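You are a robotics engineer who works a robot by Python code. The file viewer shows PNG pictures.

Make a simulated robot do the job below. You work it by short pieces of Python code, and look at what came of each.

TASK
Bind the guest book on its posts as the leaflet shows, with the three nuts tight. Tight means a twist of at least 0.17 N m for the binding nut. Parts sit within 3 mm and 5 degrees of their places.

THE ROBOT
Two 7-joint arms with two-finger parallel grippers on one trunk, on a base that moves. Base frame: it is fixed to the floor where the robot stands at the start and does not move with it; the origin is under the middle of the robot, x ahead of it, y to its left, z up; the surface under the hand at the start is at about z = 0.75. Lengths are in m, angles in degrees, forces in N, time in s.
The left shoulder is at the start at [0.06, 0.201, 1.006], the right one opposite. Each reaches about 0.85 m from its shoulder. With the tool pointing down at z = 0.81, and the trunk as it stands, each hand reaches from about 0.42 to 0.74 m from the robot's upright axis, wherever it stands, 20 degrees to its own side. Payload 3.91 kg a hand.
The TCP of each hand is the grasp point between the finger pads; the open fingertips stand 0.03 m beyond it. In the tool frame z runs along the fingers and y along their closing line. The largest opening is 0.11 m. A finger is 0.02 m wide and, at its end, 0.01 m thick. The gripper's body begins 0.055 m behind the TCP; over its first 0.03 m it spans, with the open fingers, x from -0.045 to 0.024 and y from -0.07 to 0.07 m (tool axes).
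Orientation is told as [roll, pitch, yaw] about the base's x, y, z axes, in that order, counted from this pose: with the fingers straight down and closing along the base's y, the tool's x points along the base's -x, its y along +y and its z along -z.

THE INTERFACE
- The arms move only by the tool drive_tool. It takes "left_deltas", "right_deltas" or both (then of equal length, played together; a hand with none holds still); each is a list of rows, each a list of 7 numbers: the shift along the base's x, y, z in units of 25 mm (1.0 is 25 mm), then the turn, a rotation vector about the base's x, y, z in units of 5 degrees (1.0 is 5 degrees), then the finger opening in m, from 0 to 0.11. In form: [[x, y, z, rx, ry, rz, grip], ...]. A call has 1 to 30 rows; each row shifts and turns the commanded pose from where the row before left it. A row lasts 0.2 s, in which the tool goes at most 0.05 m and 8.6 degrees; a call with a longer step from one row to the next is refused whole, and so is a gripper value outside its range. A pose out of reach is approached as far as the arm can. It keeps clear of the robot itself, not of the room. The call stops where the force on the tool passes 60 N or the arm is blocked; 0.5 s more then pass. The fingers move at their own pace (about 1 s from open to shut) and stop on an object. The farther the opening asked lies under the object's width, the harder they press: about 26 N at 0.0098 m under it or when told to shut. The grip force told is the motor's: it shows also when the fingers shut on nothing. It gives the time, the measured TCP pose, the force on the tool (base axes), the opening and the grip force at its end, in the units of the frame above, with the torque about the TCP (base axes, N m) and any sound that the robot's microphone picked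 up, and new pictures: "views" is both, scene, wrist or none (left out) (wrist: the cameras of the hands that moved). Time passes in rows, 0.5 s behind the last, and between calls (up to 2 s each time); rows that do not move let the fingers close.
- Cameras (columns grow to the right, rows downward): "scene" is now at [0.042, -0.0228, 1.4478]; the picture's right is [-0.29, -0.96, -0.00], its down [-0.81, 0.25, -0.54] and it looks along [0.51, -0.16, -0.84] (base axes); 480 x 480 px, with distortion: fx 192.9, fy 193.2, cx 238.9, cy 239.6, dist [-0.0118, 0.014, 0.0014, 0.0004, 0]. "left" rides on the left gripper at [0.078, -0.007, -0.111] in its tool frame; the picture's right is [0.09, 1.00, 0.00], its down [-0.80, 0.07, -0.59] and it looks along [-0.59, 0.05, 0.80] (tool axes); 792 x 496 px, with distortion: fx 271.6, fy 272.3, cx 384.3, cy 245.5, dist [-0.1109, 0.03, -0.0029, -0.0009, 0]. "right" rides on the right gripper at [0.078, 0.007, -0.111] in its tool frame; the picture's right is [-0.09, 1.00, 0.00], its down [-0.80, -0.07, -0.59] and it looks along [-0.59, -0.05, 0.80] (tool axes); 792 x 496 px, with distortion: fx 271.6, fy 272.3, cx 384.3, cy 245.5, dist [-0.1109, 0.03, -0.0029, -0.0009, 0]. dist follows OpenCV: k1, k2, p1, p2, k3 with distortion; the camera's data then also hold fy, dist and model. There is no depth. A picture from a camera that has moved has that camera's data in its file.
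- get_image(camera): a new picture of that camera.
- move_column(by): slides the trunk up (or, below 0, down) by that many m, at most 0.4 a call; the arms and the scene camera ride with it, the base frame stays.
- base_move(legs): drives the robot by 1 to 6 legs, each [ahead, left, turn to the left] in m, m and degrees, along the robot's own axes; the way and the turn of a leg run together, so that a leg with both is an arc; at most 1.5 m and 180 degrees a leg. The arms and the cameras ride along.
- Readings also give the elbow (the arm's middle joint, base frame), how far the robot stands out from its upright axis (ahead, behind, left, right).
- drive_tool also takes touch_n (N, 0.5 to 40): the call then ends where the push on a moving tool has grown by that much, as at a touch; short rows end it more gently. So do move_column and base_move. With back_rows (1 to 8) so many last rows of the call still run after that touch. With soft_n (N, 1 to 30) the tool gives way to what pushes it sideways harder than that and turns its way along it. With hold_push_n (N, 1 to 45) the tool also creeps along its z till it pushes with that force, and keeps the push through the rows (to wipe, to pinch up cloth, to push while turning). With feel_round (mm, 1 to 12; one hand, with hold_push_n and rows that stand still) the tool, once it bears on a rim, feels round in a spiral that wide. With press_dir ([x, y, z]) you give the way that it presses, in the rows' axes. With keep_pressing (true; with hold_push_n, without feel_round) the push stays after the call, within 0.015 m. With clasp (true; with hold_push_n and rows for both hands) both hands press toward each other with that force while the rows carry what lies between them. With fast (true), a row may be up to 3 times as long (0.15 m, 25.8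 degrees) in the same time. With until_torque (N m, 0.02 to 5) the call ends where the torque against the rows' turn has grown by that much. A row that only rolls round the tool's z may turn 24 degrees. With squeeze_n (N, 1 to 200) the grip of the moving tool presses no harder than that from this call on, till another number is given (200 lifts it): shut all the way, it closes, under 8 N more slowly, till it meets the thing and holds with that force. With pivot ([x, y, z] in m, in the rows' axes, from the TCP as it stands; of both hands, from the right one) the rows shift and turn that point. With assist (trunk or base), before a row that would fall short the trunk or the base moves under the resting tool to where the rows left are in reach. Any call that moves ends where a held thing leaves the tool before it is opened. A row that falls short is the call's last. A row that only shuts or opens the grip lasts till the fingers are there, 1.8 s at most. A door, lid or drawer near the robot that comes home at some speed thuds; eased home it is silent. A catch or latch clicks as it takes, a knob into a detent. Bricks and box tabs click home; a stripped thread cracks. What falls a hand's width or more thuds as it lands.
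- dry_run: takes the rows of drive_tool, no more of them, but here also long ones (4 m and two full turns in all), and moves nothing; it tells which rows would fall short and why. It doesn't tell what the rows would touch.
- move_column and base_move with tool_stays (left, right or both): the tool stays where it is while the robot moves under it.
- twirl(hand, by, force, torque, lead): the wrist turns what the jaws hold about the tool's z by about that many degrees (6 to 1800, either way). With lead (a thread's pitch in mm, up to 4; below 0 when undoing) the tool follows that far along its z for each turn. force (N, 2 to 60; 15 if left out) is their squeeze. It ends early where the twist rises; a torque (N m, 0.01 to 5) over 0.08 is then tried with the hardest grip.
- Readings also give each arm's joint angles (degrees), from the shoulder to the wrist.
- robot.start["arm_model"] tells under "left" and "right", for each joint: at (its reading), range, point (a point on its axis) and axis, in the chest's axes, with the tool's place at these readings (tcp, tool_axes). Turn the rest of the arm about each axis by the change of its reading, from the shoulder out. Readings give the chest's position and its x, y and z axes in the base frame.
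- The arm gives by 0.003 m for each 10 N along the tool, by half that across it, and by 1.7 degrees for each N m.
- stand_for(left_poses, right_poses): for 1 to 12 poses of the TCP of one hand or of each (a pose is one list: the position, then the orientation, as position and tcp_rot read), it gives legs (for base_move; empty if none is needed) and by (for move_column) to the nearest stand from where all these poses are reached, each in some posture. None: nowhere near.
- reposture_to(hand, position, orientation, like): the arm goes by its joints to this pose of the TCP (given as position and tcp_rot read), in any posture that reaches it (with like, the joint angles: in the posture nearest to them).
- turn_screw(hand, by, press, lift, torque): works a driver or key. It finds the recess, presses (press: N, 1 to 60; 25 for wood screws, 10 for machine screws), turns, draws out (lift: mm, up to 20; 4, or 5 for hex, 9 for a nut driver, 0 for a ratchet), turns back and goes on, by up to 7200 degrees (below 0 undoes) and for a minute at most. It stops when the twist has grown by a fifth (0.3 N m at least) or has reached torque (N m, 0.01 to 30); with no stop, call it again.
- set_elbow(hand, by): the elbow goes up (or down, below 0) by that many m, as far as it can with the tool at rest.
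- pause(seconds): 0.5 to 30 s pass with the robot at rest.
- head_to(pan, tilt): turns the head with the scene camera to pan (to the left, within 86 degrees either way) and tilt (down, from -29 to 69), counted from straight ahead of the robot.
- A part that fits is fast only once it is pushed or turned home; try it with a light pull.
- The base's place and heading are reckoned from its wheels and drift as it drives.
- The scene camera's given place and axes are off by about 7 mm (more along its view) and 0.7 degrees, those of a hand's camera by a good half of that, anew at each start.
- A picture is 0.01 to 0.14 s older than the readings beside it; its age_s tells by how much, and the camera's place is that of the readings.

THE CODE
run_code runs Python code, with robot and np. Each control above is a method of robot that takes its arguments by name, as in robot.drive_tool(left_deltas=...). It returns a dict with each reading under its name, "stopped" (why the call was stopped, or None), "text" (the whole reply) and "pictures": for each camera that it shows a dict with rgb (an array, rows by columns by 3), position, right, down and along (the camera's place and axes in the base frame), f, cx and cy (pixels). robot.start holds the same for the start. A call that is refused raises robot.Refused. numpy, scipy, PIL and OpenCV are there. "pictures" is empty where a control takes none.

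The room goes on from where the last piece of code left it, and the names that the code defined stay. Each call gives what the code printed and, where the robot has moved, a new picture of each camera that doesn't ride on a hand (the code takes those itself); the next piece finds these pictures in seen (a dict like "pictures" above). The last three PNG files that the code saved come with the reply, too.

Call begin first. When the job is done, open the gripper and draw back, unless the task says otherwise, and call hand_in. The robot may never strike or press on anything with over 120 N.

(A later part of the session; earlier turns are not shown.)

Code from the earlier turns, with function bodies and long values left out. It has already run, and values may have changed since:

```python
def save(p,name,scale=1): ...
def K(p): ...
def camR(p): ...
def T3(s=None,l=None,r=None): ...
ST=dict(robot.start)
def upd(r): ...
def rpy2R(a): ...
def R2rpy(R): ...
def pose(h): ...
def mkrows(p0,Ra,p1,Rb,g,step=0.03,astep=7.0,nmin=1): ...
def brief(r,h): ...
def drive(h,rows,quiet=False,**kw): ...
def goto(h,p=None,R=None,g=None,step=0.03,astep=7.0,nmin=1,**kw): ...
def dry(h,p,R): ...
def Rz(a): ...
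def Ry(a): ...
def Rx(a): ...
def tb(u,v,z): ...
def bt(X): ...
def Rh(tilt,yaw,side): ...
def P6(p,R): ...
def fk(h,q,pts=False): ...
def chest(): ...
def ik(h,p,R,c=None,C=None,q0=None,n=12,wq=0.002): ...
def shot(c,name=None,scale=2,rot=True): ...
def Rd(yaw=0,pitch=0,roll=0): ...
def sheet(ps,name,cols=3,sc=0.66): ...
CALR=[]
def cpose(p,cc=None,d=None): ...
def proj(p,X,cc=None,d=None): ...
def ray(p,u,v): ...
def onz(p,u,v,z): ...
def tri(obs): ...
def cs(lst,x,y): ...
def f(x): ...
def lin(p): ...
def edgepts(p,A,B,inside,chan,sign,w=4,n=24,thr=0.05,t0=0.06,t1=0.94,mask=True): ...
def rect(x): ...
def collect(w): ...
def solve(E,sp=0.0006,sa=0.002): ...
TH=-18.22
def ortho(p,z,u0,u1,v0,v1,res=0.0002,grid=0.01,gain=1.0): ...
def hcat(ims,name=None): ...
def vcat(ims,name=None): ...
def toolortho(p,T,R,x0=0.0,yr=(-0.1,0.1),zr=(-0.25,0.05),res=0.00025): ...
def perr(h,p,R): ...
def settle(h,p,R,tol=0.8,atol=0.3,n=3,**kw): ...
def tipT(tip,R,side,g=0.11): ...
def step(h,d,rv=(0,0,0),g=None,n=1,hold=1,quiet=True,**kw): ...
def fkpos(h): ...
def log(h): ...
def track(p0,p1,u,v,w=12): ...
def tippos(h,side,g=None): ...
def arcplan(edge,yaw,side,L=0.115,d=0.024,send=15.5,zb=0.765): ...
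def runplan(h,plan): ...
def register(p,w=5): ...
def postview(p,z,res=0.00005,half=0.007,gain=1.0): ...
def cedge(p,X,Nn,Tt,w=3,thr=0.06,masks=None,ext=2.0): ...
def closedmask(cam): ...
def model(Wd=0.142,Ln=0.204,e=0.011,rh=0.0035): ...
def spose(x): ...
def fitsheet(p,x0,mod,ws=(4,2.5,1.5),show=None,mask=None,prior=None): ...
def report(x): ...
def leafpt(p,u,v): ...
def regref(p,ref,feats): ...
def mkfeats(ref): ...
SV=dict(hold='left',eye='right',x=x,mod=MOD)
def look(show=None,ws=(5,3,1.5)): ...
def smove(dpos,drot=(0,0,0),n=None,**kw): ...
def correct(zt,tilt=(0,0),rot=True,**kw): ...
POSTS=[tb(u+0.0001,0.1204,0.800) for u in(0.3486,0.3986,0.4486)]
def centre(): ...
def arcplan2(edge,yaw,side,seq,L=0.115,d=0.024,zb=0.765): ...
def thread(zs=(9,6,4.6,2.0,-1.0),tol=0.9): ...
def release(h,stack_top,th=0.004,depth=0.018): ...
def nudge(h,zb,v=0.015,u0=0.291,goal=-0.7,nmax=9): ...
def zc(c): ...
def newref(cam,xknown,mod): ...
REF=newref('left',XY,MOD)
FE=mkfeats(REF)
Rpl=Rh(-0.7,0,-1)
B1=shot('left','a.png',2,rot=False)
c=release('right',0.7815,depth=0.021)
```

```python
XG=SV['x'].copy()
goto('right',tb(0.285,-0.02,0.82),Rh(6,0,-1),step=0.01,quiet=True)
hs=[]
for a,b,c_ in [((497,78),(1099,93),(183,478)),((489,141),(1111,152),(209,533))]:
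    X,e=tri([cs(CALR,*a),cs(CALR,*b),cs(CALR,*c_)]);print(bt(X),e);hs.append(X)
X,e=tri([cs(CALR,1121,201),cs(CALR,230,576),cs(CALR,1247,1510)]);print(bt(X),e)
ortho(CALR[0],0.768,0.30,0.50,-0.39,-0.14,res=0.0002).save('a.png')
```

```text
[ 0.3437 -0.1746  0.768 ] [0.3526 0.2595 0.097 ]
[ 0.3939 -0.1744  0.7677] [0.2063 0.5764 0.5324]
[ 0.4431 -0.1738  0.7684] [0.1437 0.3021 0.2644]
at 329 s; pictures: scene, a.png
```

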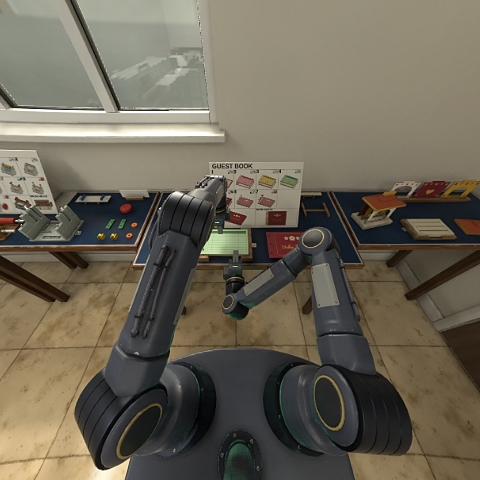

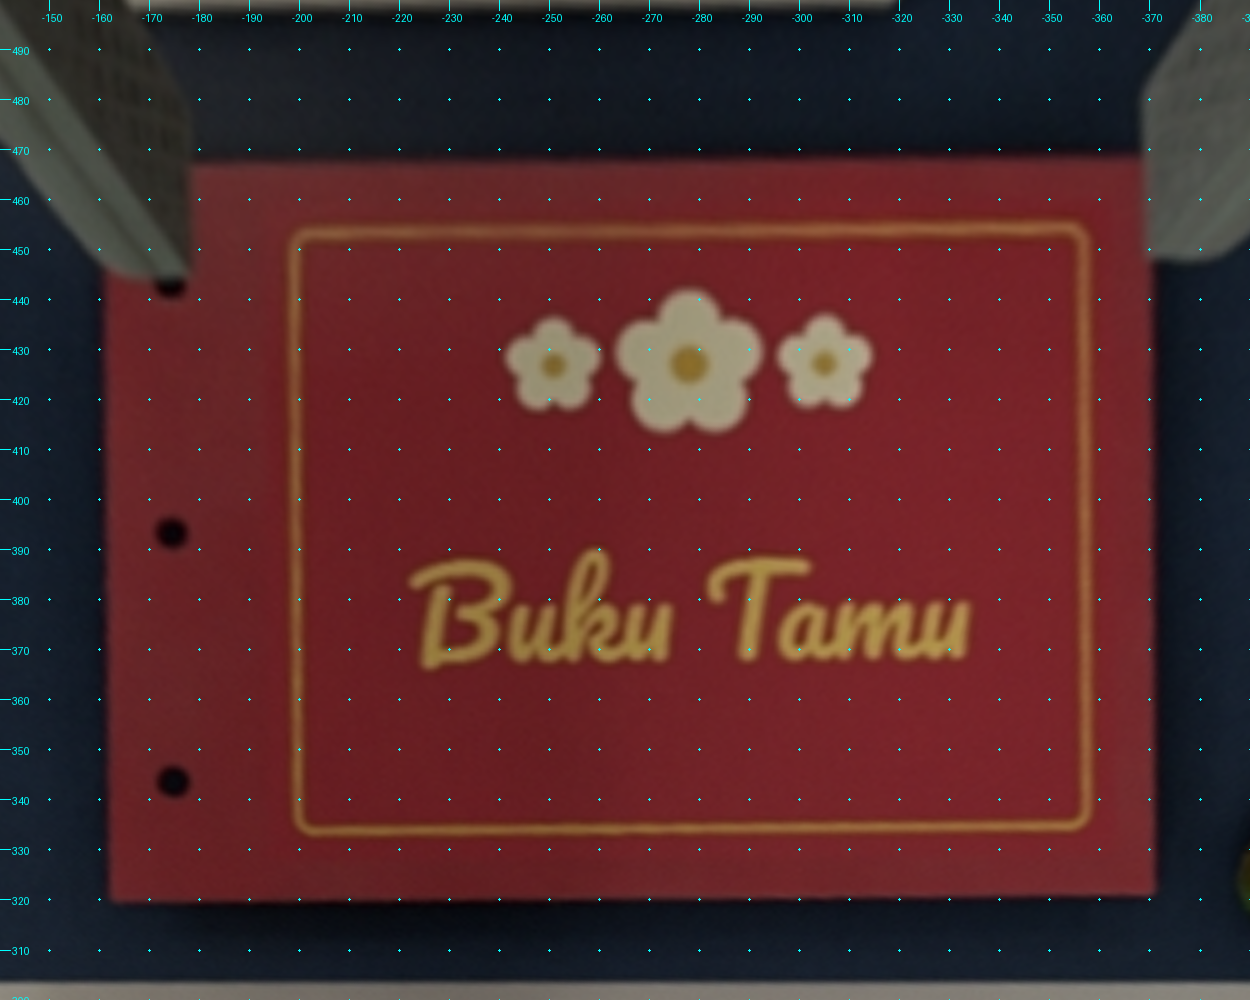

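```python
cv_edge=tb(0.3202,-0.278,0.767);cv_yaw=0.4
ud=Rz(TH+cv_yaw)@np.array([1,0,0.]);Rin=Rh(6,cv_yaw,-1)
tip=cv_edge-0.012*ud;tip[2]=0.79
dry('right',tipT(tip,Rin,-1,0.05),Rin)
goto('right',tipT(tip,Rin,-1,0.05),Rin,g=0.05,step=0.015)
tip[2]=0.759
goto('right',tipT(tip,Rin,-1,0.05),Rin,step=0.005,touch_n=4)
r=step('right',(0,0,-13),n=13,hold=0,touch_n=2.5)
print(bt(tippos('right',-1)),ST['right_joint angles'],R2rpy(Rin))
A1=shot('right');zc(A1).save('a.png')
```

```text
every row is in reach
right t 333.7 p [0.1805, -0.3526, 0.8268] rot [-83.6, 0.1, 72.0] F [-0.1, -0.1, -0.3] T [-0.01, 0.06, 0.05] gap 0.0501 gf 0.0 stopped: None
   >> right joints allow a turn about the tool's z of: [360.0, -150.0]
right t 335.3 p [0.1817, -0.3533, 0.7955] rot [-84.1, -0.1, 72.0] F [0.4, 0.0, 0.9] T [0.01, -0.03, -0.02] gap 0.0501 gf 0.1 stopped: None
   >> right joints allow a turn about the tool's z of: [360.0, -150.0]
right t 337.7 p [0.183, -0.3529, 0.7878] rot [-84.1, 0.2, 71.9] F [-0.3, -1.4, 0.4] T [-0.01, 0.0, -0.05] gap 0.0502 gf 0.0 stopped: stopped in row 10 (right hand): the force on the tool changed by as much as was asked; the commanded pose now lies on the row's line, as far along as the tool got
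   >> right joints allow a turn about the tool's z of: [360.0, -150.0] | stopped in row 10 (right hand): the force on the tool changed by as much as was asked; the commanded pose now lies on the row's line, as far along as the tool got
[ 0.3104 -0.2781  0.7498] [35.1, 67.9, 9.8, 122.8, -28.4, -89.2, -123.2] [-84.    -0.    72.18]
at 338 s; pictures: scene, a.png
```

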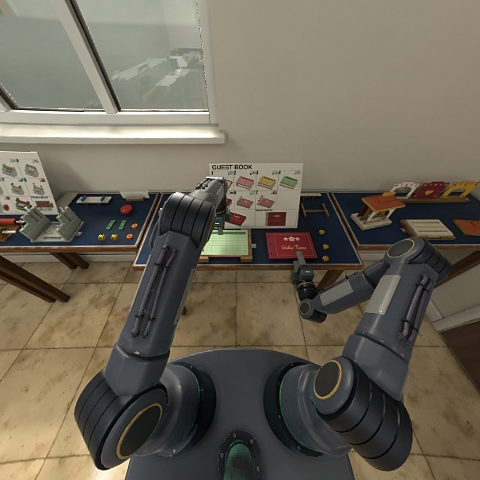

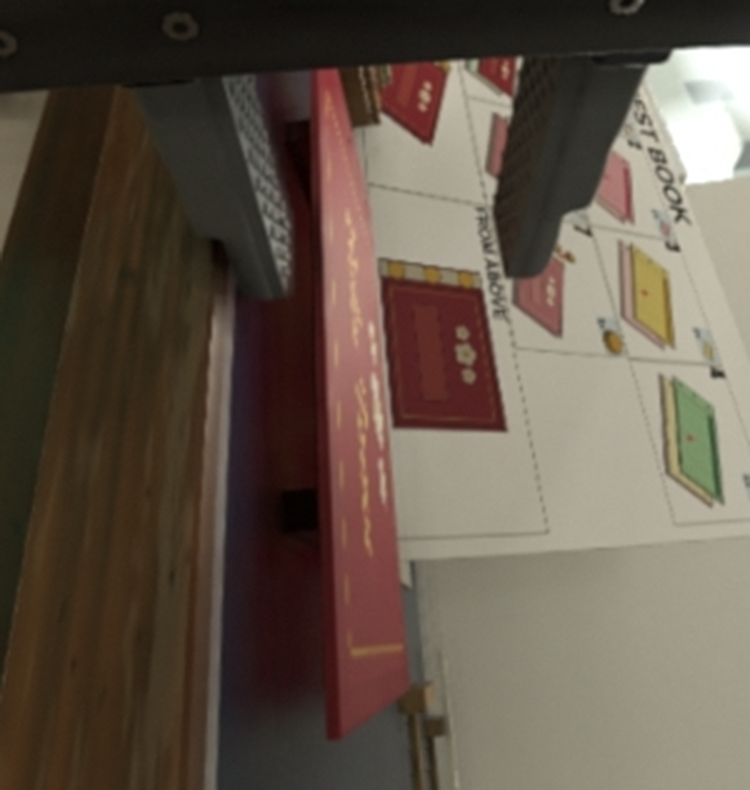

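```python
step('right',(0,0,2.0));print(bt(tippos('right',-1)))
dd=(cv_edge-tippos('right',-1))@ud*1000+22;print(dd)
r=step('right',bt(ud)*dd,n=10,touch_n=4,quiet=False)
print(bt(tippos('right',-1)))
A2=shot('right')
if not r['stopped']:
    plan=arcplan2(cv_edge,cv_yaw,-1,[(3,6,0.05),(3.8,6,0.037),(4.6,6,0.023),(5.3,6.2,0.010)],L=0.12,d=0.022)
    ok=runplan('right',plan)
A3=shot('right')
hcat([zc(A2),zc(A3)],'a.png')
```

```text
[ 0.3089 -0.2765  0.7521]
33.293767092190485
right t 340.6 p [0.2146, -0.3598, 0.79] rot [-84.1, 0.0, 72.0] F [0.5, 0.1, 0.7] T [0.0, 0.0, 0.0] gap 0.0503 gf 0.6 stopped: None
   >> right joints allow a turn about the tool's z of: [360.0, -150.0]
[ 0.3426 -0.2746  0.752 ]
[ 0.3147 -0.2815  0.7963] [ 0.315 -0.278  0.797] 0.0503 [0.3, 0.8, 0.3]
[ 0.3153 -0.2805  0.7924] [ 0.3144 -0.278   0.7922] 0.037 [-0.2, 1.0, -0.1]
[ 0.3159 -0.2804  0.7879] [ 0.3138 -0.278   0.7869] 0.0232 [-0.5, 0.0, 0.0]
[ 0.314  -0.2807  0.7825] [ 0.3133 -0.278   0.7819] 0.0104 [-0.3, 0.5, -0.5]
at 344 s; pictures: scene, a.png
```

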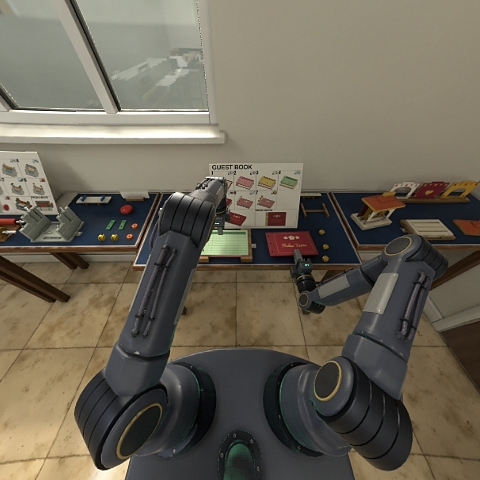

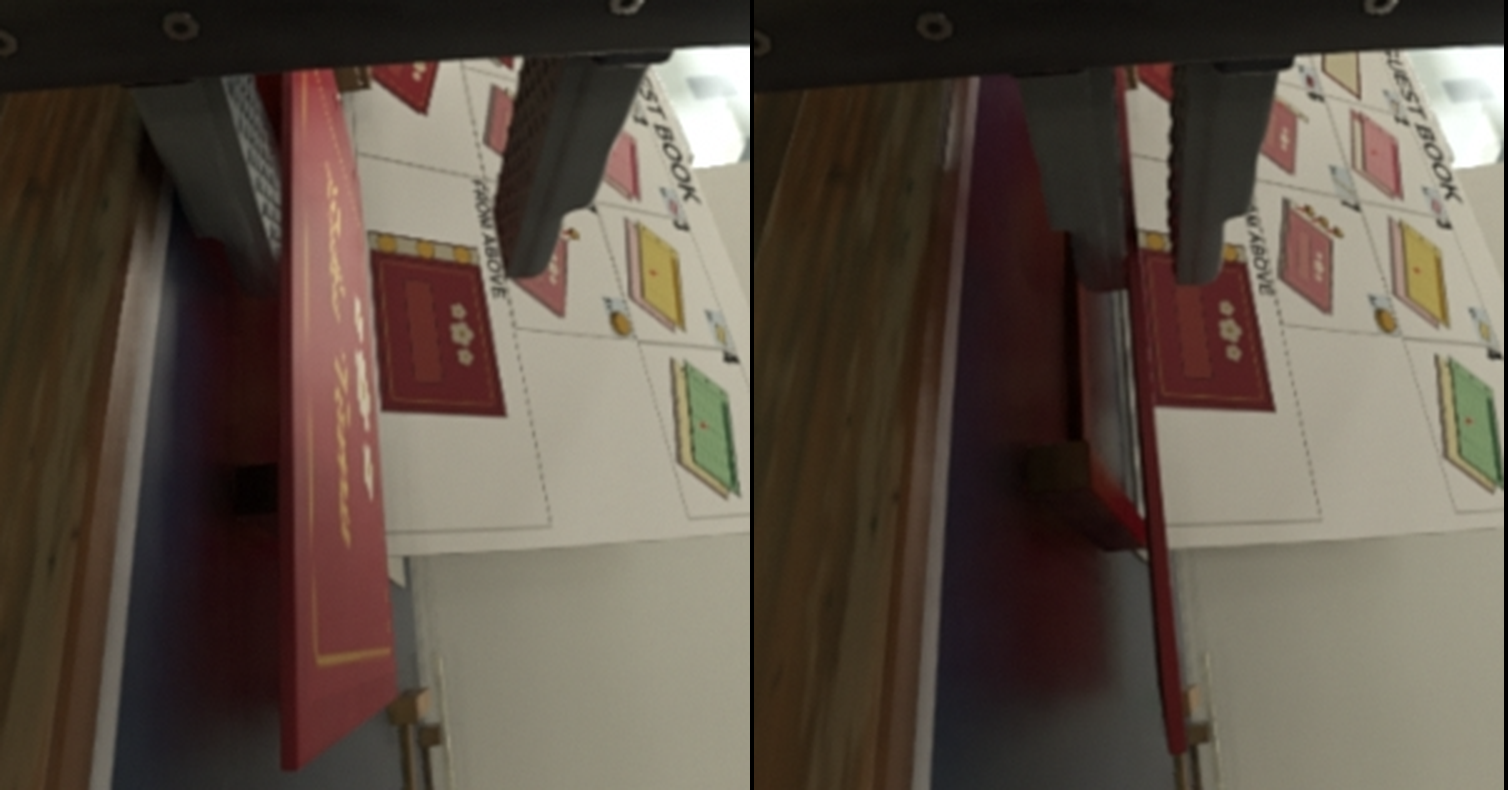

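```python
step('right',(0,0,-2),g=0.0,hold=4,quiet=False)
step('right',(0,0,15),n=4)
Rpl=Rh(-0.7,0,-1)
goto('right',tb(0.314,-0.278,0.819),Rpl,step=0.006,astep=1.5)
A4=shot('right');print(bt(pose('left')[0]))
goto('right',tb(0.314,0.0145,0.817),Rpl,step=0.008,touch_n=4)
print(ST['right_joint angles'])
B1=shot('left','a.png',2,rot=False);hcat([zc(A4),zc(shot('right'))],'b.png')
print(regref(B1,REF,FE))
```

```text
right t 345.0 p [0.211, -0.3651, 0.7809] rot [-83.7, -0.2, 72.5] F [-0.5, -0.2, -0.7] T [-0.03, 0.06, 0.02] gap 0.0024 gf 26.3 stopped: None
   >> right joints allow a turn about the tool's z of: [360.0, -140.0]
right t 347.8 p [0.2121, -0.3648, 0.8206] rot [-91.0, 0.3, 71.8] F [0.4, 1.1, -0.8] T [0.05, 0.08, -0.04] gap 0.0024 gf 26.5 stopped: None
   >> right joints allow a turn about the tool's z of: [360.0, -150.0]
[0.4035 0.0453 0.8627]
right t 361.2 p [0.3055, -0.0832, 0.8145] rot [-90.5, 0.0, 71.6] F [-0.1, 0.6, -0.5] T [0.03, 0.05, -0.01] gap 0.0024 gf 26.1 stopped: None
   >> right joints allow a turn about the tool's z of: [350.0, -70.0]
[0.0, 93.2, 33.6, 101.2, -2.4, -104.2, -144.1]
(70, 0.03, array([ 0.23, -0.54,  0.09, -0.66, -0.03, -0.12]))
at 361 s; pictures: scene, a.png, b.png
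```

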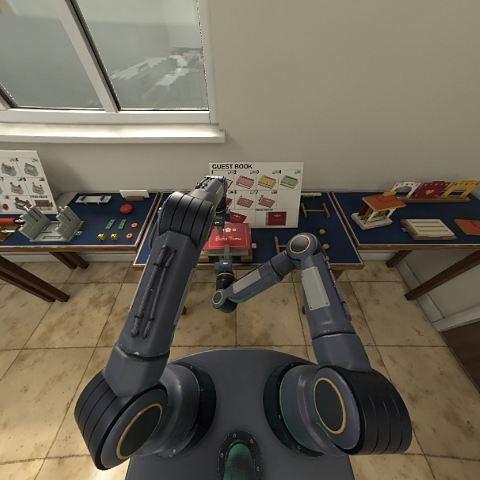

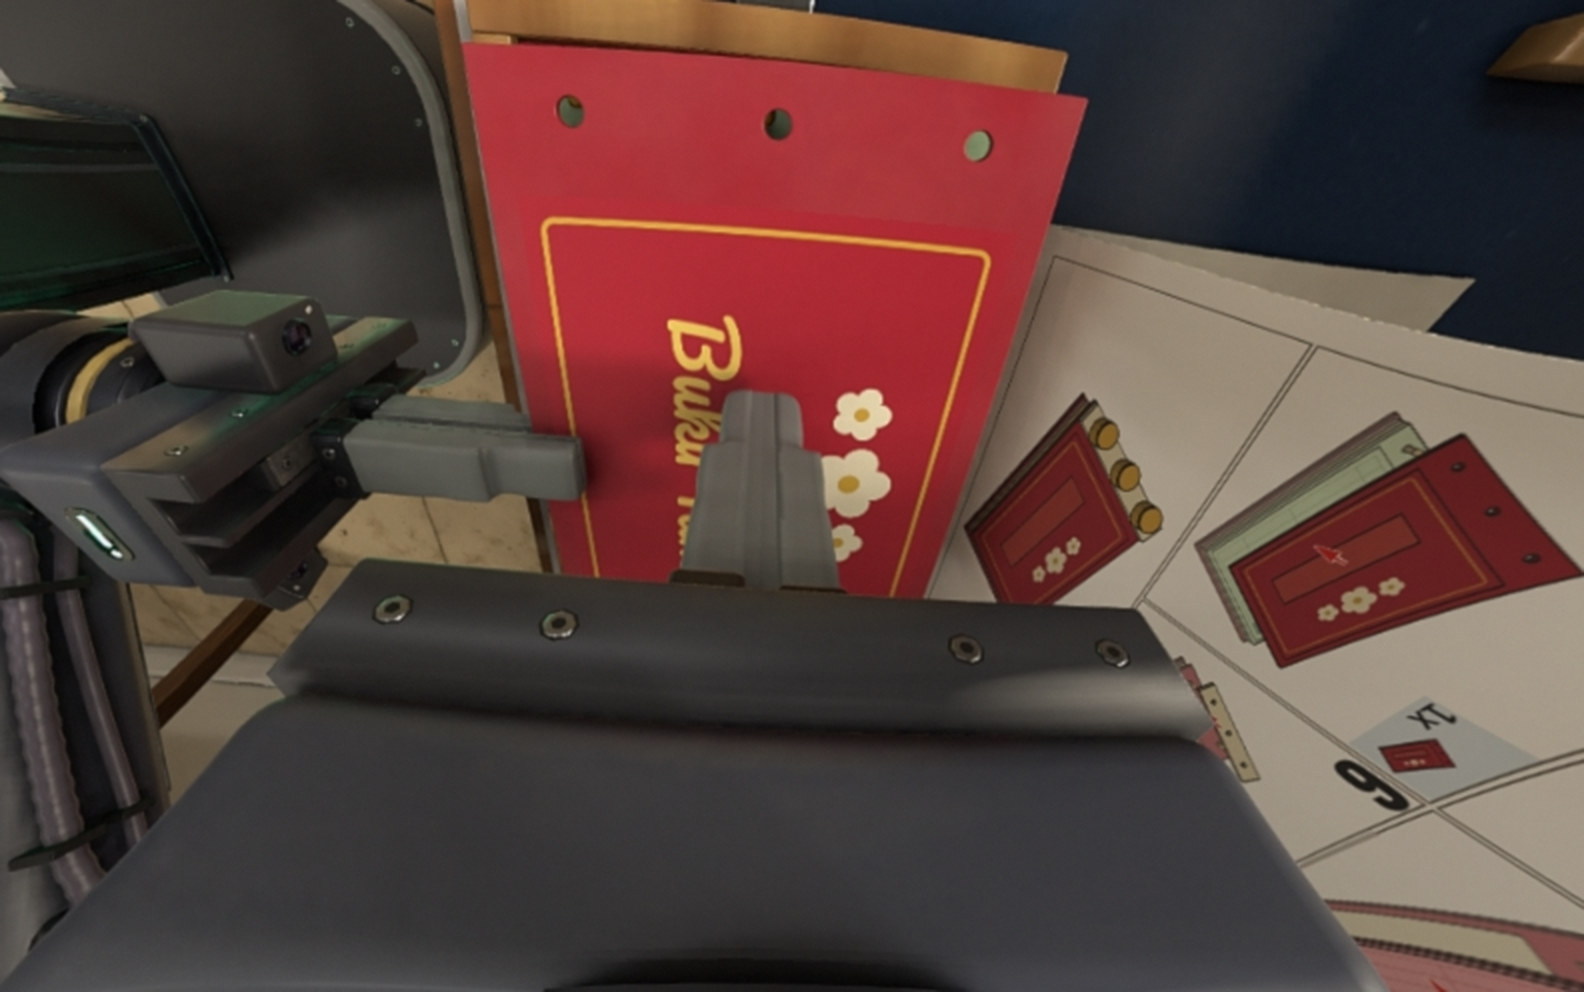

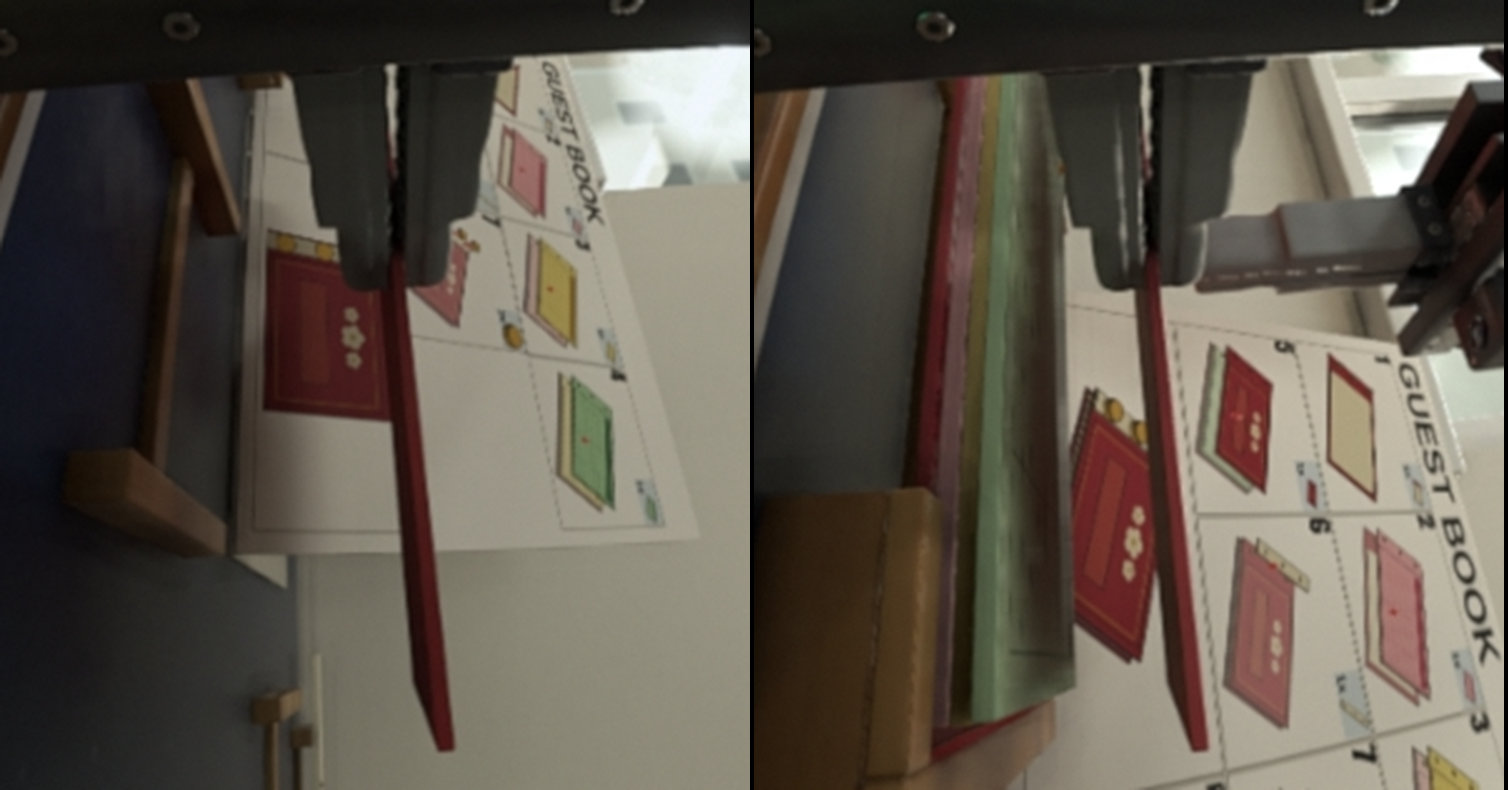

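```python
MODC=model(0.148,0.210,0.013,0.00335)
SV.update(mod=MODC,x=np.r_[bt(onz(B1,778/2,124/2,0.817)),0,0,0])
H=look(ws=(6,4,2.5,1.5))
print(thread(zs=(8,5,4.1,0.8)))
postview(SV['p'],SV['x'][2],gain=1.5).save('b.png')
print(bt(tippos('right',-1)))
```

```text
reg (70, 0.03) n [20, 20, 14, 24, 13, 24] res 0.10 F [-0.1, 0.6, -0.5]
  holes-posts mm [[3.31, -2.79, 17.0], [3.3, -1.6, 17.1], [3.28, -0.41, 17.21]] rot deg [ 0.05 -0.12  1.36] bias [-0.12 -0.24 -0.34]
move [-3.3  1.6 -9.1] [ 0.    0.   -1.36]
  reg (75, 0.03) n [19, 20, 20, 19, 22, 25] res 0.08 F [0.3, -0.2, -0.6]
  holes-posts mm [[-1.59, -0.06, 9.54], [-1.59, -0.2, 9.72], [-1.59, -0.34, 9.9]] rot deg [ 0.1  -0.21 -0.16] bias [-0.13 -0.24 -0.32]
move [ 1.59  0.2  -4.72] [0. 0. 0.]
  reg (74, 0.03) n [20, 20, 20, 22, 22, 26] res 0.08 F [0.0, -0.2, -0.2]
  holes-posts mm [[0.19, 1.59, 4.23], [0.18, 1.5, 4.55], [0.18, 1.41, 4.87]] rot deg [ 0.03 -0.36 -0.1 ] bias [-0.11 -0.19 -0.32]
move [-0.18 -1.5   0.45] [0.   0.36 0.  ]
  reg (75, 0.04) n [16, 20, 20, 23, 16, 17] res 0.19 F [0.1, 0.4, -1.4]
  holes-posts mm [[-0.43, -0.15, 7.02], [-0.44, -0.2, 5.87], [-0.45, -0.25, 4.72]] rot deg [ 0.92  1.32 -0.07] bias [-0.12 -0.33  0.71]
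check!
False
[0.3396 0.02   0.7937]
at 364 s; pictures: scene, a.png, b.png
```

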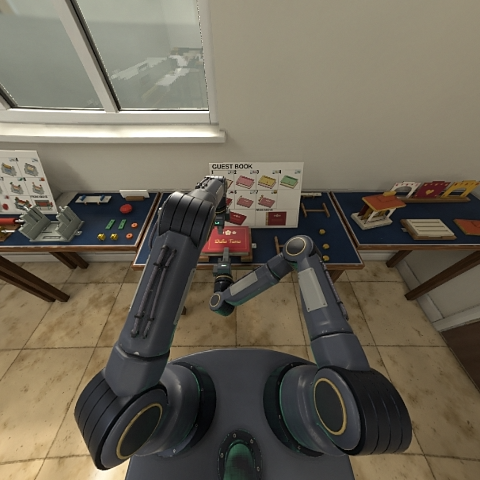

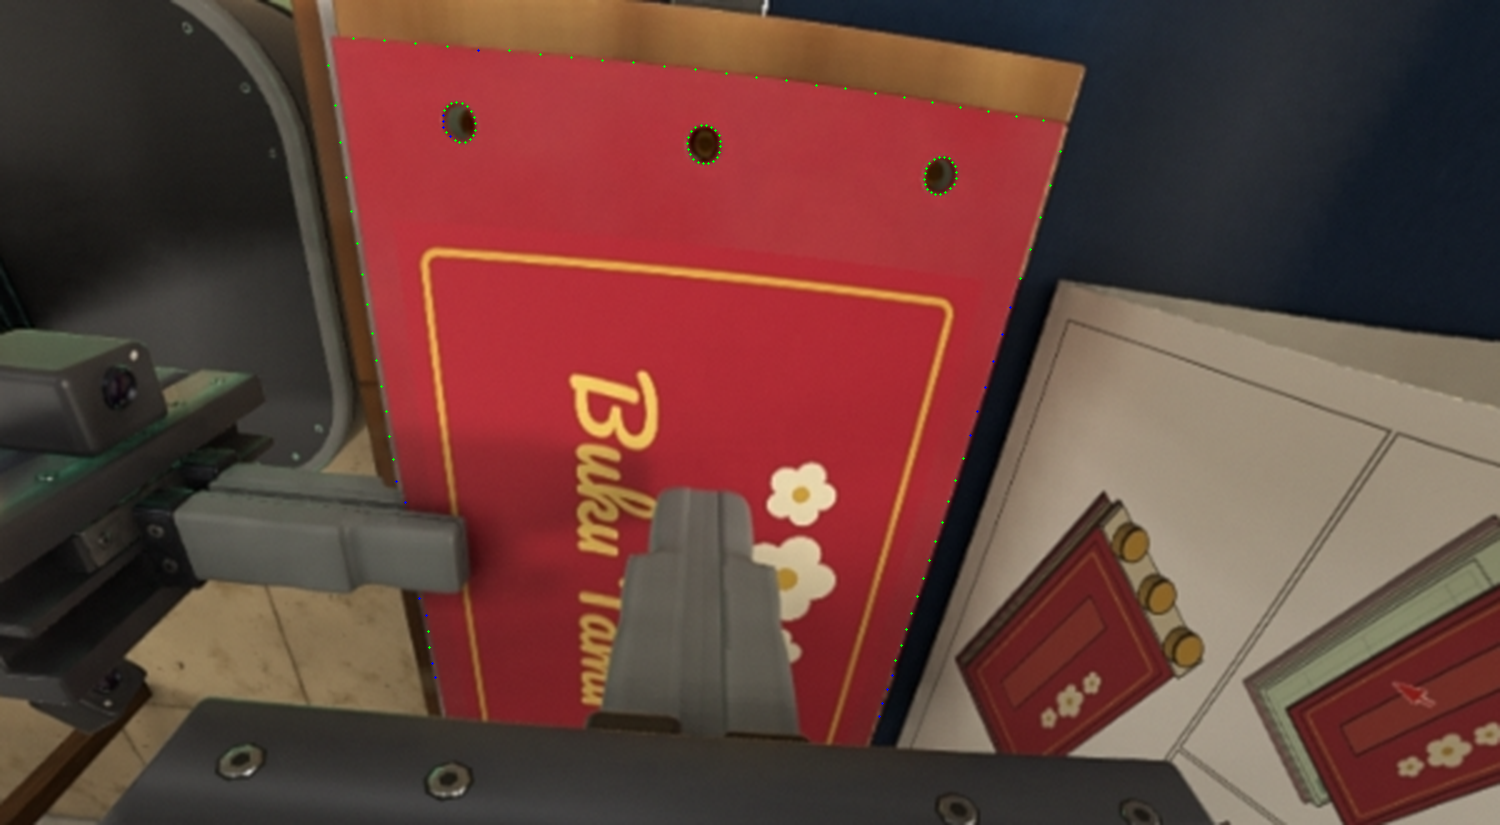

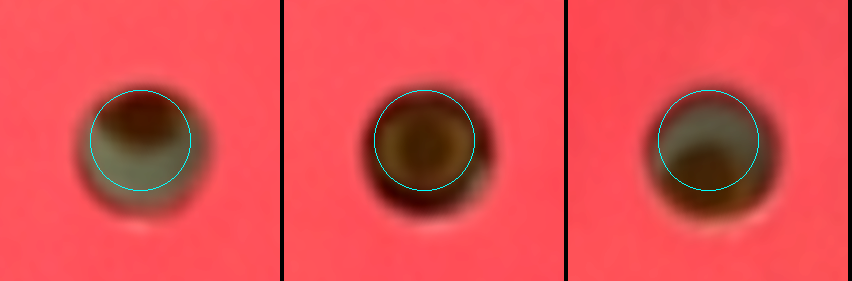

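```python
k=MODC[3]!=4;MODC2=tuple(a[k] for a in MODC)
SV.update(mod=MODC2);SV['x'][3:5]=0
H=look('a.png')
correct(4.0,rot=False);H=look('a.png')*1000
if np.abs(H[:,:2]).max()<0.9:
    correct(0.8,rot=False);H=look('a.png')
postview(SV['p'],SV['x'][2],gain=1.5).save('b.png')
print(bt(tippos('right',-1)))
```

```text
reg (75, 0.04) n [20, 20, 20, 23, 0, 19] res 0.07 F [0.1, 0.4, -1.4]
  holes-posts mm [[-0.56, -0.13, 5.94], [-0.56, -0.19, 5.75], [-0.56, -0.25, 5.56]] rot deg [ 0.36  0.22 -0.07] bias [-0.1  -0.34 -0.28]
move [ 0.56  0.19 -1.75] [0. 0. 0.]
  reg (75, 0.03) n [20, 20, 20, 22, 0, 19] res 0.08 F [0.6, -0.5, -0.6]
  holes-posts mm [[0.43, 0.69, 4.09], [0.43, 0.65, 3.71], [0.43, 0.61, 3.34]] rot deg [ 0.4   0.43 -0.05] bias [-0.1  -0.2  -0.15]
move [-0.43 -0.65 -2.91] [0. 0. 0.]
  reg (76, 0.03) n [18, 19, 18, 24, 0, 23] res 0.09 F [-0.4, 1.0, -0.7]
  holes-posts mm [[0.01, -0.18, 0.49], [0.01, -0.23, 0.19], [0.01, -0.28, -0.11]] rot deg [ 0.16  0.34 -0.05] bias [-0.17 -0.4  -0.3 ]
[0.3404 0.0182 0.7881]
at 366 s; pictures: scene, a.png, b.png
```

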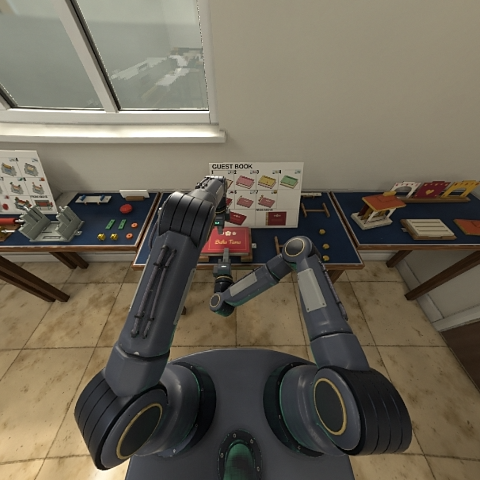

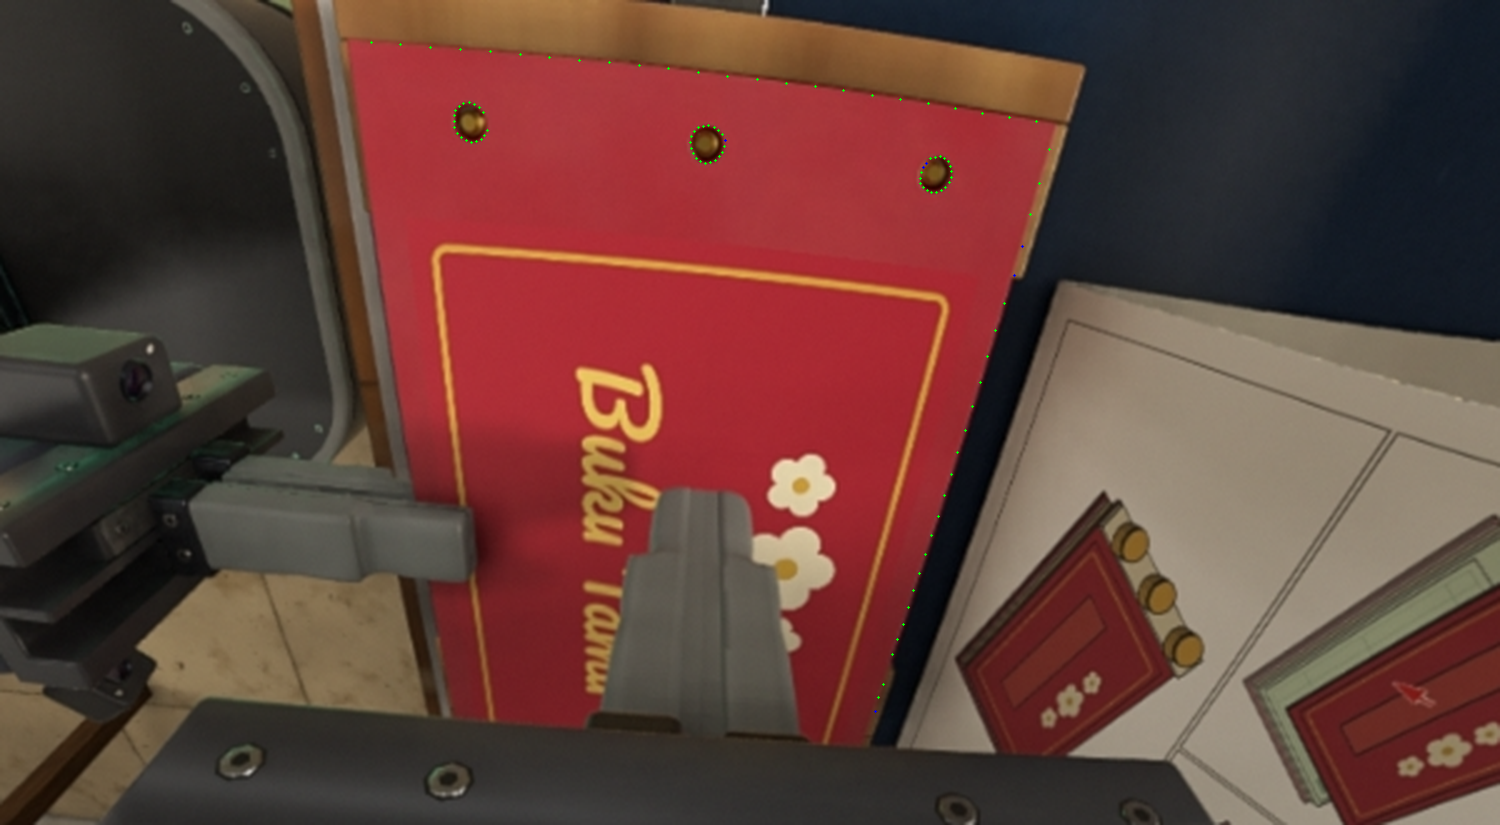

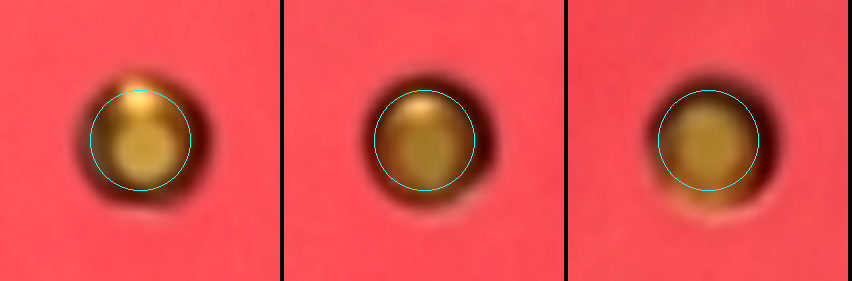

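```python
step('right',(0,0,1.2),(0,3.0,0),n=4)
print(bt(tippos('right',-1)))
step('right',(0,0,1.0),g=0.0065,hold=3,quiet=False);print(bt(tippos('right',-1)))
C1=shot('right')
step('right',(-23,0,0.5),n=10,quiet=False)
step('right',(-4,0,1),n=2)
SV['x'][:6]=np.r_[bt(POSTS[1])[:2],0.7886,0,0,0]
look('a.png');c=centre()
hcat([zc(C1),zc(shot('right'))],'b.png');print(ST['right_joint angles'])
```

```text
[0.3396 0.0181 0.7882]
right t 367.9 p [0.3019, -0.0777, 0.8015] rot [-87.2, 0.1, 70.2] F [0.4, -1.0, -0.5] T [0.02, -0.01, 0.03] gap 0.0063 gf 0.4 stopped: None
   >> right joints allow a turn about the tool's z of: [350.0, -70.0]
[0.3404 0.0198 0.7869]
right t 370.3 p [0.2779, -0.072, 0.8018] rot [-87.2, 0.1, 70.2] F [0.0, -0.7, -0.6] T [-0.02, 0.01, -0.04] gap 0.0063 gf 0.0 stopped: None
   >> right joints allow a turn about the tool's z of: [350.0, -70.0]
  reg (77, 0.03) n [10, 10, 12, 24, 0, 28] res 0.11 F [1.0, -0.2, 0.1]
  holes-posts mm [[0.28, -0.6, -0.72], [0.16, -0.64, -4.2], [0.04, -0.68, -7.67]] rot deg [ 1.22  3.98 -0.09] bias [ 0.24 -0.34 -2.22]
  centre off mm [-0.05 -0.62 -6.15]
[-1.1, 95.6, 34.6, 104.5, 0.7, -109.2, -144.3]
at 371 s; pictures: scene, a.png, b.png
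```

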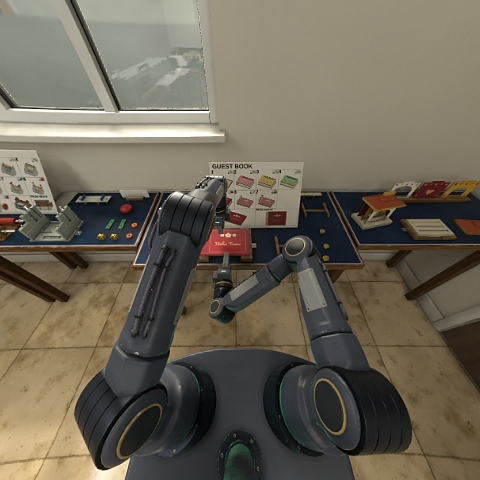

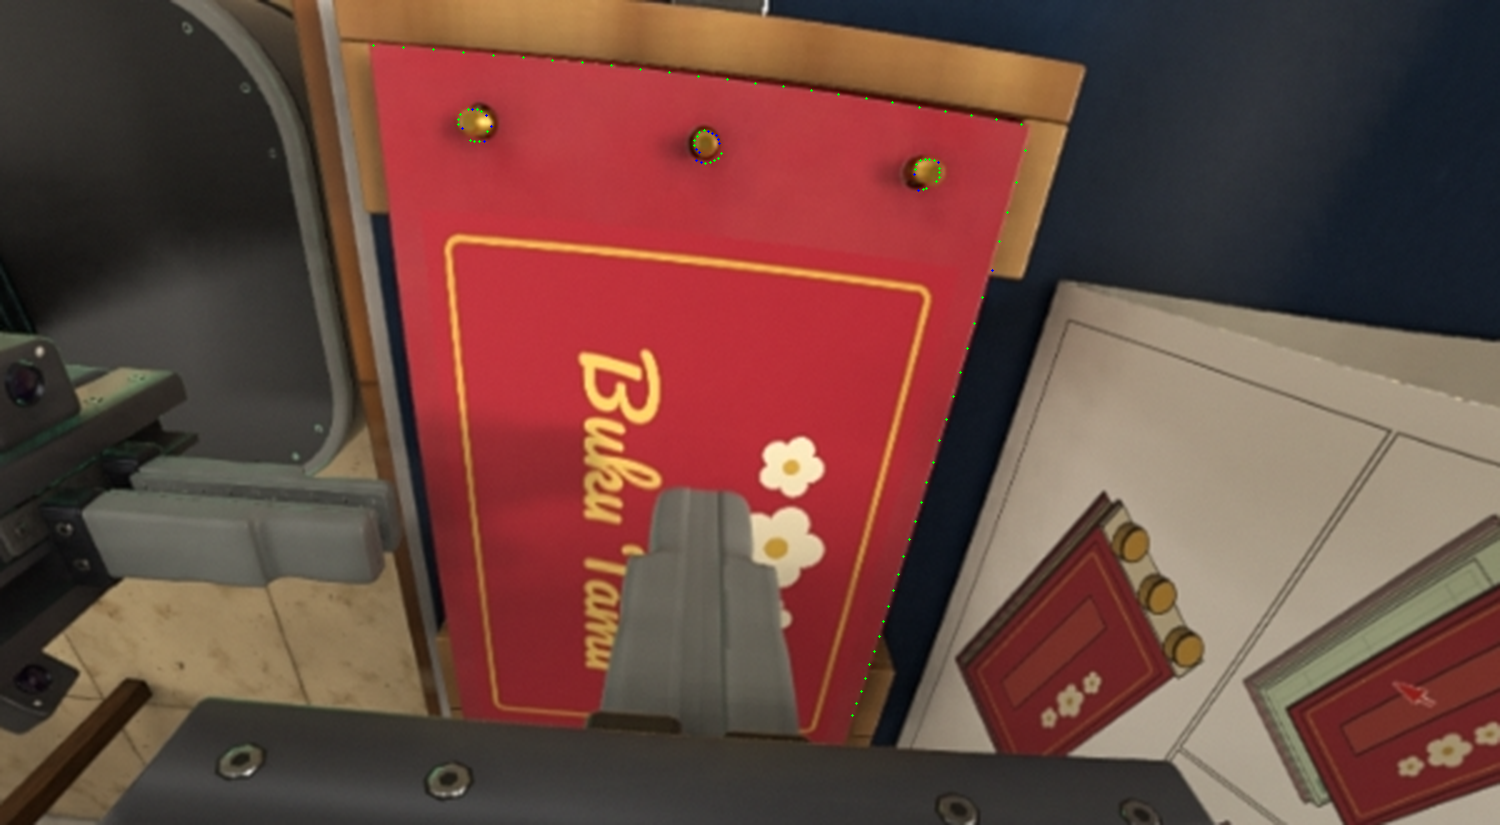

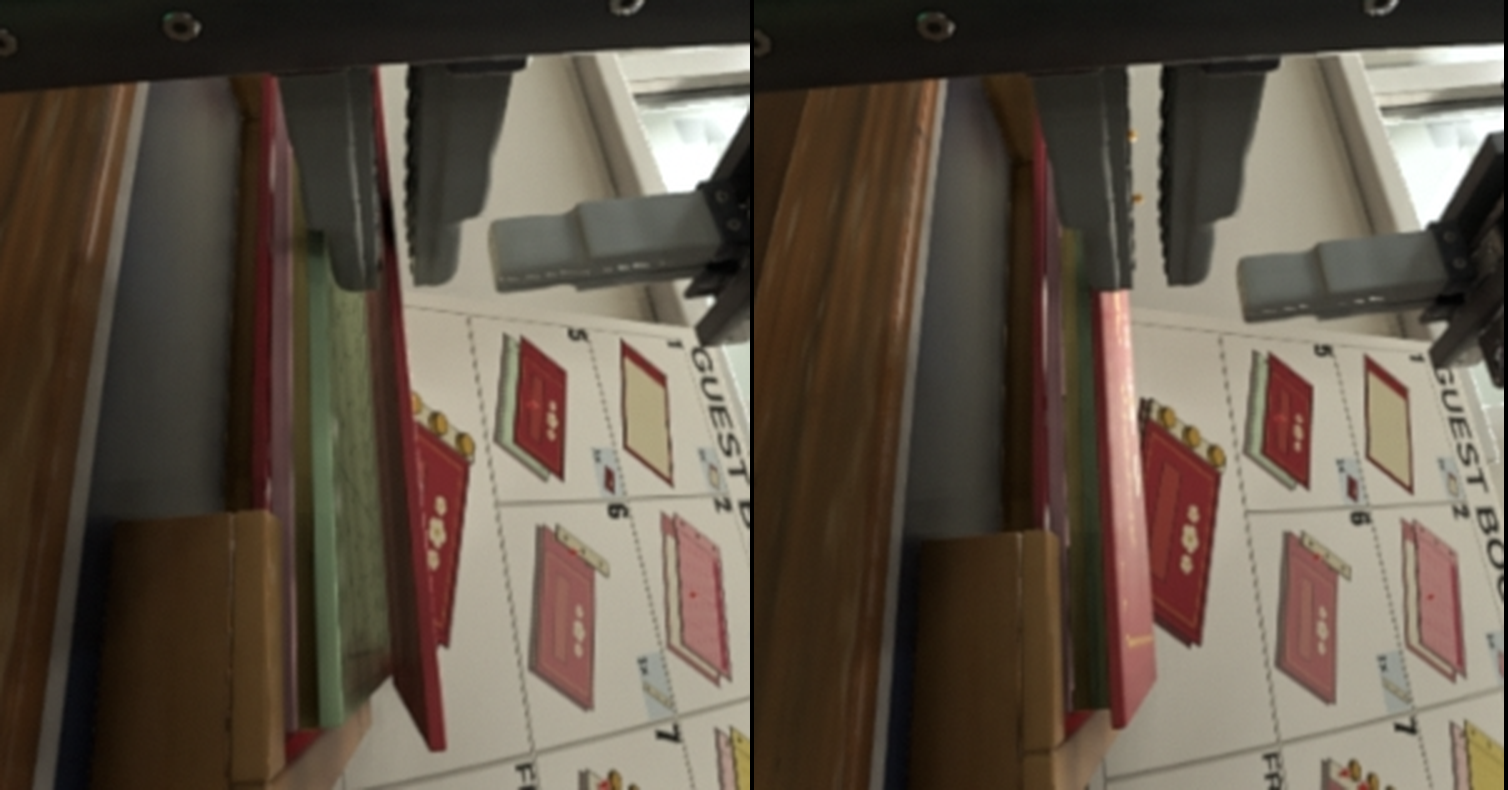

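```python
k=MODC[3]>=3;MODC3=tuple(a[k] for a in MODC)
x0=np.r_[bt(POSTS[1])[:2],0.7886,0,0,0]
x,n,res=fitsheet(SV['p'],x0,MODC3,ws=(4,2.5,1.5),show='a.png');print(n,res);report(x);SV['x']=x;SV['mod']=MODC3;centre()
postview(SV['p'],0.7886,gain=1.5).save('b.png')
```

```text
[0, 0, 0, 24, 29, 27] 0.0671806412547182
  holes-posts mm [[-2.85, -0.02, -15.49], [-2.98, -0.49, -11.98], [-3.1, -0.97, -8.47]] rot deg [ 0.18 -4.03 -0.54] bias [ 0.   -0.   -0.01]
  centre off mm [ -3.83  -0.49 -12.31]
at 371 s; pictures: a.png, b.png
```

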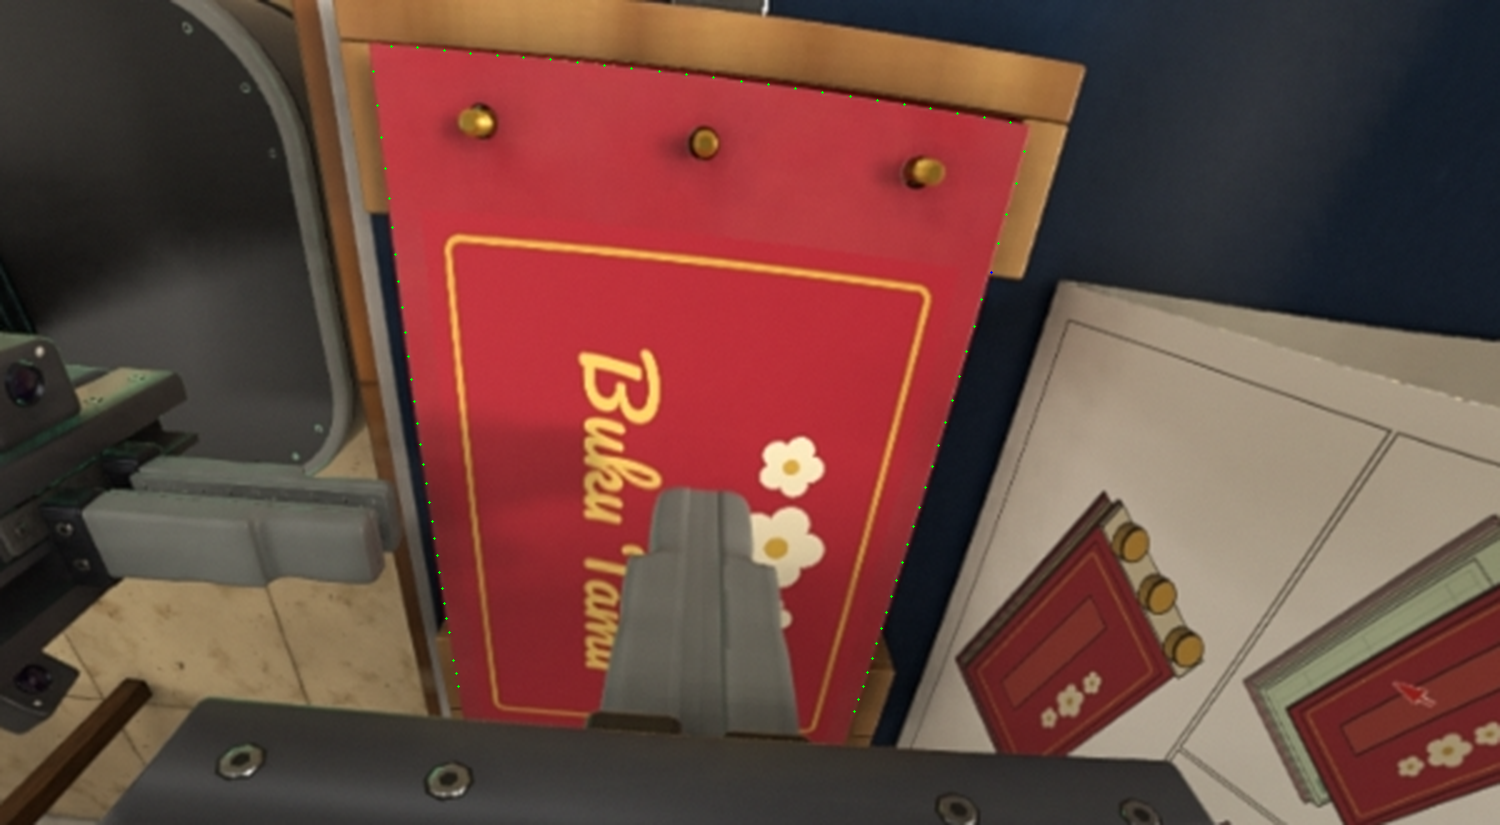

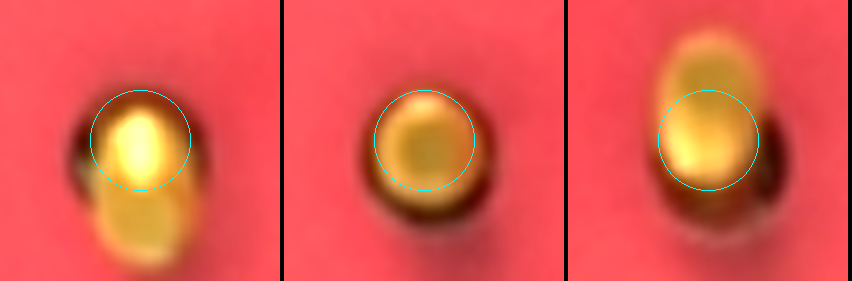

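```python
FLAT=np.array([.01,.01,.002,1e-5,1e-5,.1])
def flatlook(show='a.png'):
    p=shot(SV['eye']);regref(p,REF,FE);x0=SV['x'].copy();x0[3:5]=0;x0[2]=0.7886
    x,n,res=fitsheet(p,x0,SV['mod'],ws=(3,1.5),show=show,prior=FLAT);SV['x']=x;SV['p']=p;print(n,round(res,2));report(x);return centre()
SV['x']=x0;c=flatlook()
if c[0]<-1.0:
    step('right',(0,0,0),g=0.0,hold=2)
    goto('right',tb(0.286,0.008,0.7862+0.0115),Rh(3,0,-1),step=0.004,touch_n=3,quiet=True)
    for i in range(9):
        step('right',(1.5 if i<3 else 0.9,0,0));c=flatlook();print(bt(tippos('right',-1)),ST['right_ft_force'])
        if c[0]>-0.9 or np.linalg.norm(ST['right_ft_force'])>4:break
    step('right',(-10,0,1),n=2);flatlook()
zc(shot('right')).save('b.png')
```

```text
[0, 0, 0, 24, 27, 24] 0.12
  holes-posts mm [[-1.04, -0.08, -12.75], [-1.04, -0.45, -12.75], [-1.04, -0.82, -12.75]] rot deg [ 0.   -0.   -0.43] bias [-0.   -0.   -0.05]
  centre off mm [ -1.73  -0.45 -12.75]
[0, 0, 0, 24, 27, 24] 0.12
  holes-posts mm [[-1.08, -0.14, -12.81], [-1.08, -0.47, -12.81], [-1.08, -0.81, -12.81]] rot deg [ 0.   -0.   -0.39] bias [-0.   -0.   -0.05]
  centre off mm [ -1.7   -0.47 -12.81]
[0.3153 0.0078 0.786 ] [-0.3, 0.4, -0.5]
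[0, 0, 0, 23, 26, 24] 0.12
  holes-posts mm [[-1.04, -0.06, -12.74], [-1.05, -0.43, -12.74], [-1.05, -0.81, -12.74]] rot deg [ 0.   -0.   -0.43] bias [-0.   -0.   -0.05]
  centre off mm [ -1.73  -0.43 -12.74]
[0.3179 0.008  0.7852] [-0.2, -0.7, -0.2]
[0, 0, 0, 23, 27, 25] 0.11
  holes-posts mm [[-1.06, -0.07, -12.7], [-1.06, -0.43, -12.7], [-1.07, -0.8, -12.7]] rot deg [ 0.   -0.   -0.42] bias [ 0.   -0.   -0.05]
  centre off mm [ -1.73  -0.43 -12.7 ]
[0.3189 0.0068 0.7855] [-0.3, -0.2, 0.7]
[0, 0, 0, 24, 25, 24] 0.1
  holes-posts mm [[-1.08, -0.1, -12.72], [-1.08, -0.45, -12.72], [-1.08, -0.8, -12.72]] rot deg [ 0.  -0.  -0.4] bias [ 0.   -0.   -0.05]
  centre off mm [ -1.73  -0.45 -12.72]
[0.3195 0.0072 0.7868] [-0.3, -0.6, -0.3]
[0, 0, 0, 23, 24, 26] 0.11
  holes-posts mm [[-1.06, -0.06, -12.68], [-1.06, -0.44, -12.68], [-1.06, -0.81, -12.68]] rot deg [ 0.   -0.   -0.43] bias [ 0.   -0.   -0.05]
  centre off mm [ -1.75  -0.44 -12.68]
[0.3214 0.0074 0.7846] [-0.4, 0.0, 0.6]
[0, 0, 0, 24, 24, 25] 0.09
  holes-posts mm [[-0.38, -0.41, -12.82], [-0.38, -0.56, -12.82], [-0.38, -0.71, -12.82]] rot deg [ 0.   -0.   -0.17] bias [ 0.   -0.   -0.05]
  centre off mm [ -0.66  -0.56 -12.82]
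[0.3227 0.0063 0.7852] [-0.5, -0.2, 0.5]
[0, 0, 0, 24, 28, 26] 0.11
  holes-posts mm [[-0.34, -0.39, -12.77], [-0.34, -0.55, -12.77], [-0.34, -0.7, -12.77]] rot deg [ 0.   -0.   -0.18] bias [ 0.    0.   -0.05]
  centre off mm [ -0.62  -0.54 -12.77]
at 378 s; pictures: scene, a.png, b.png
```

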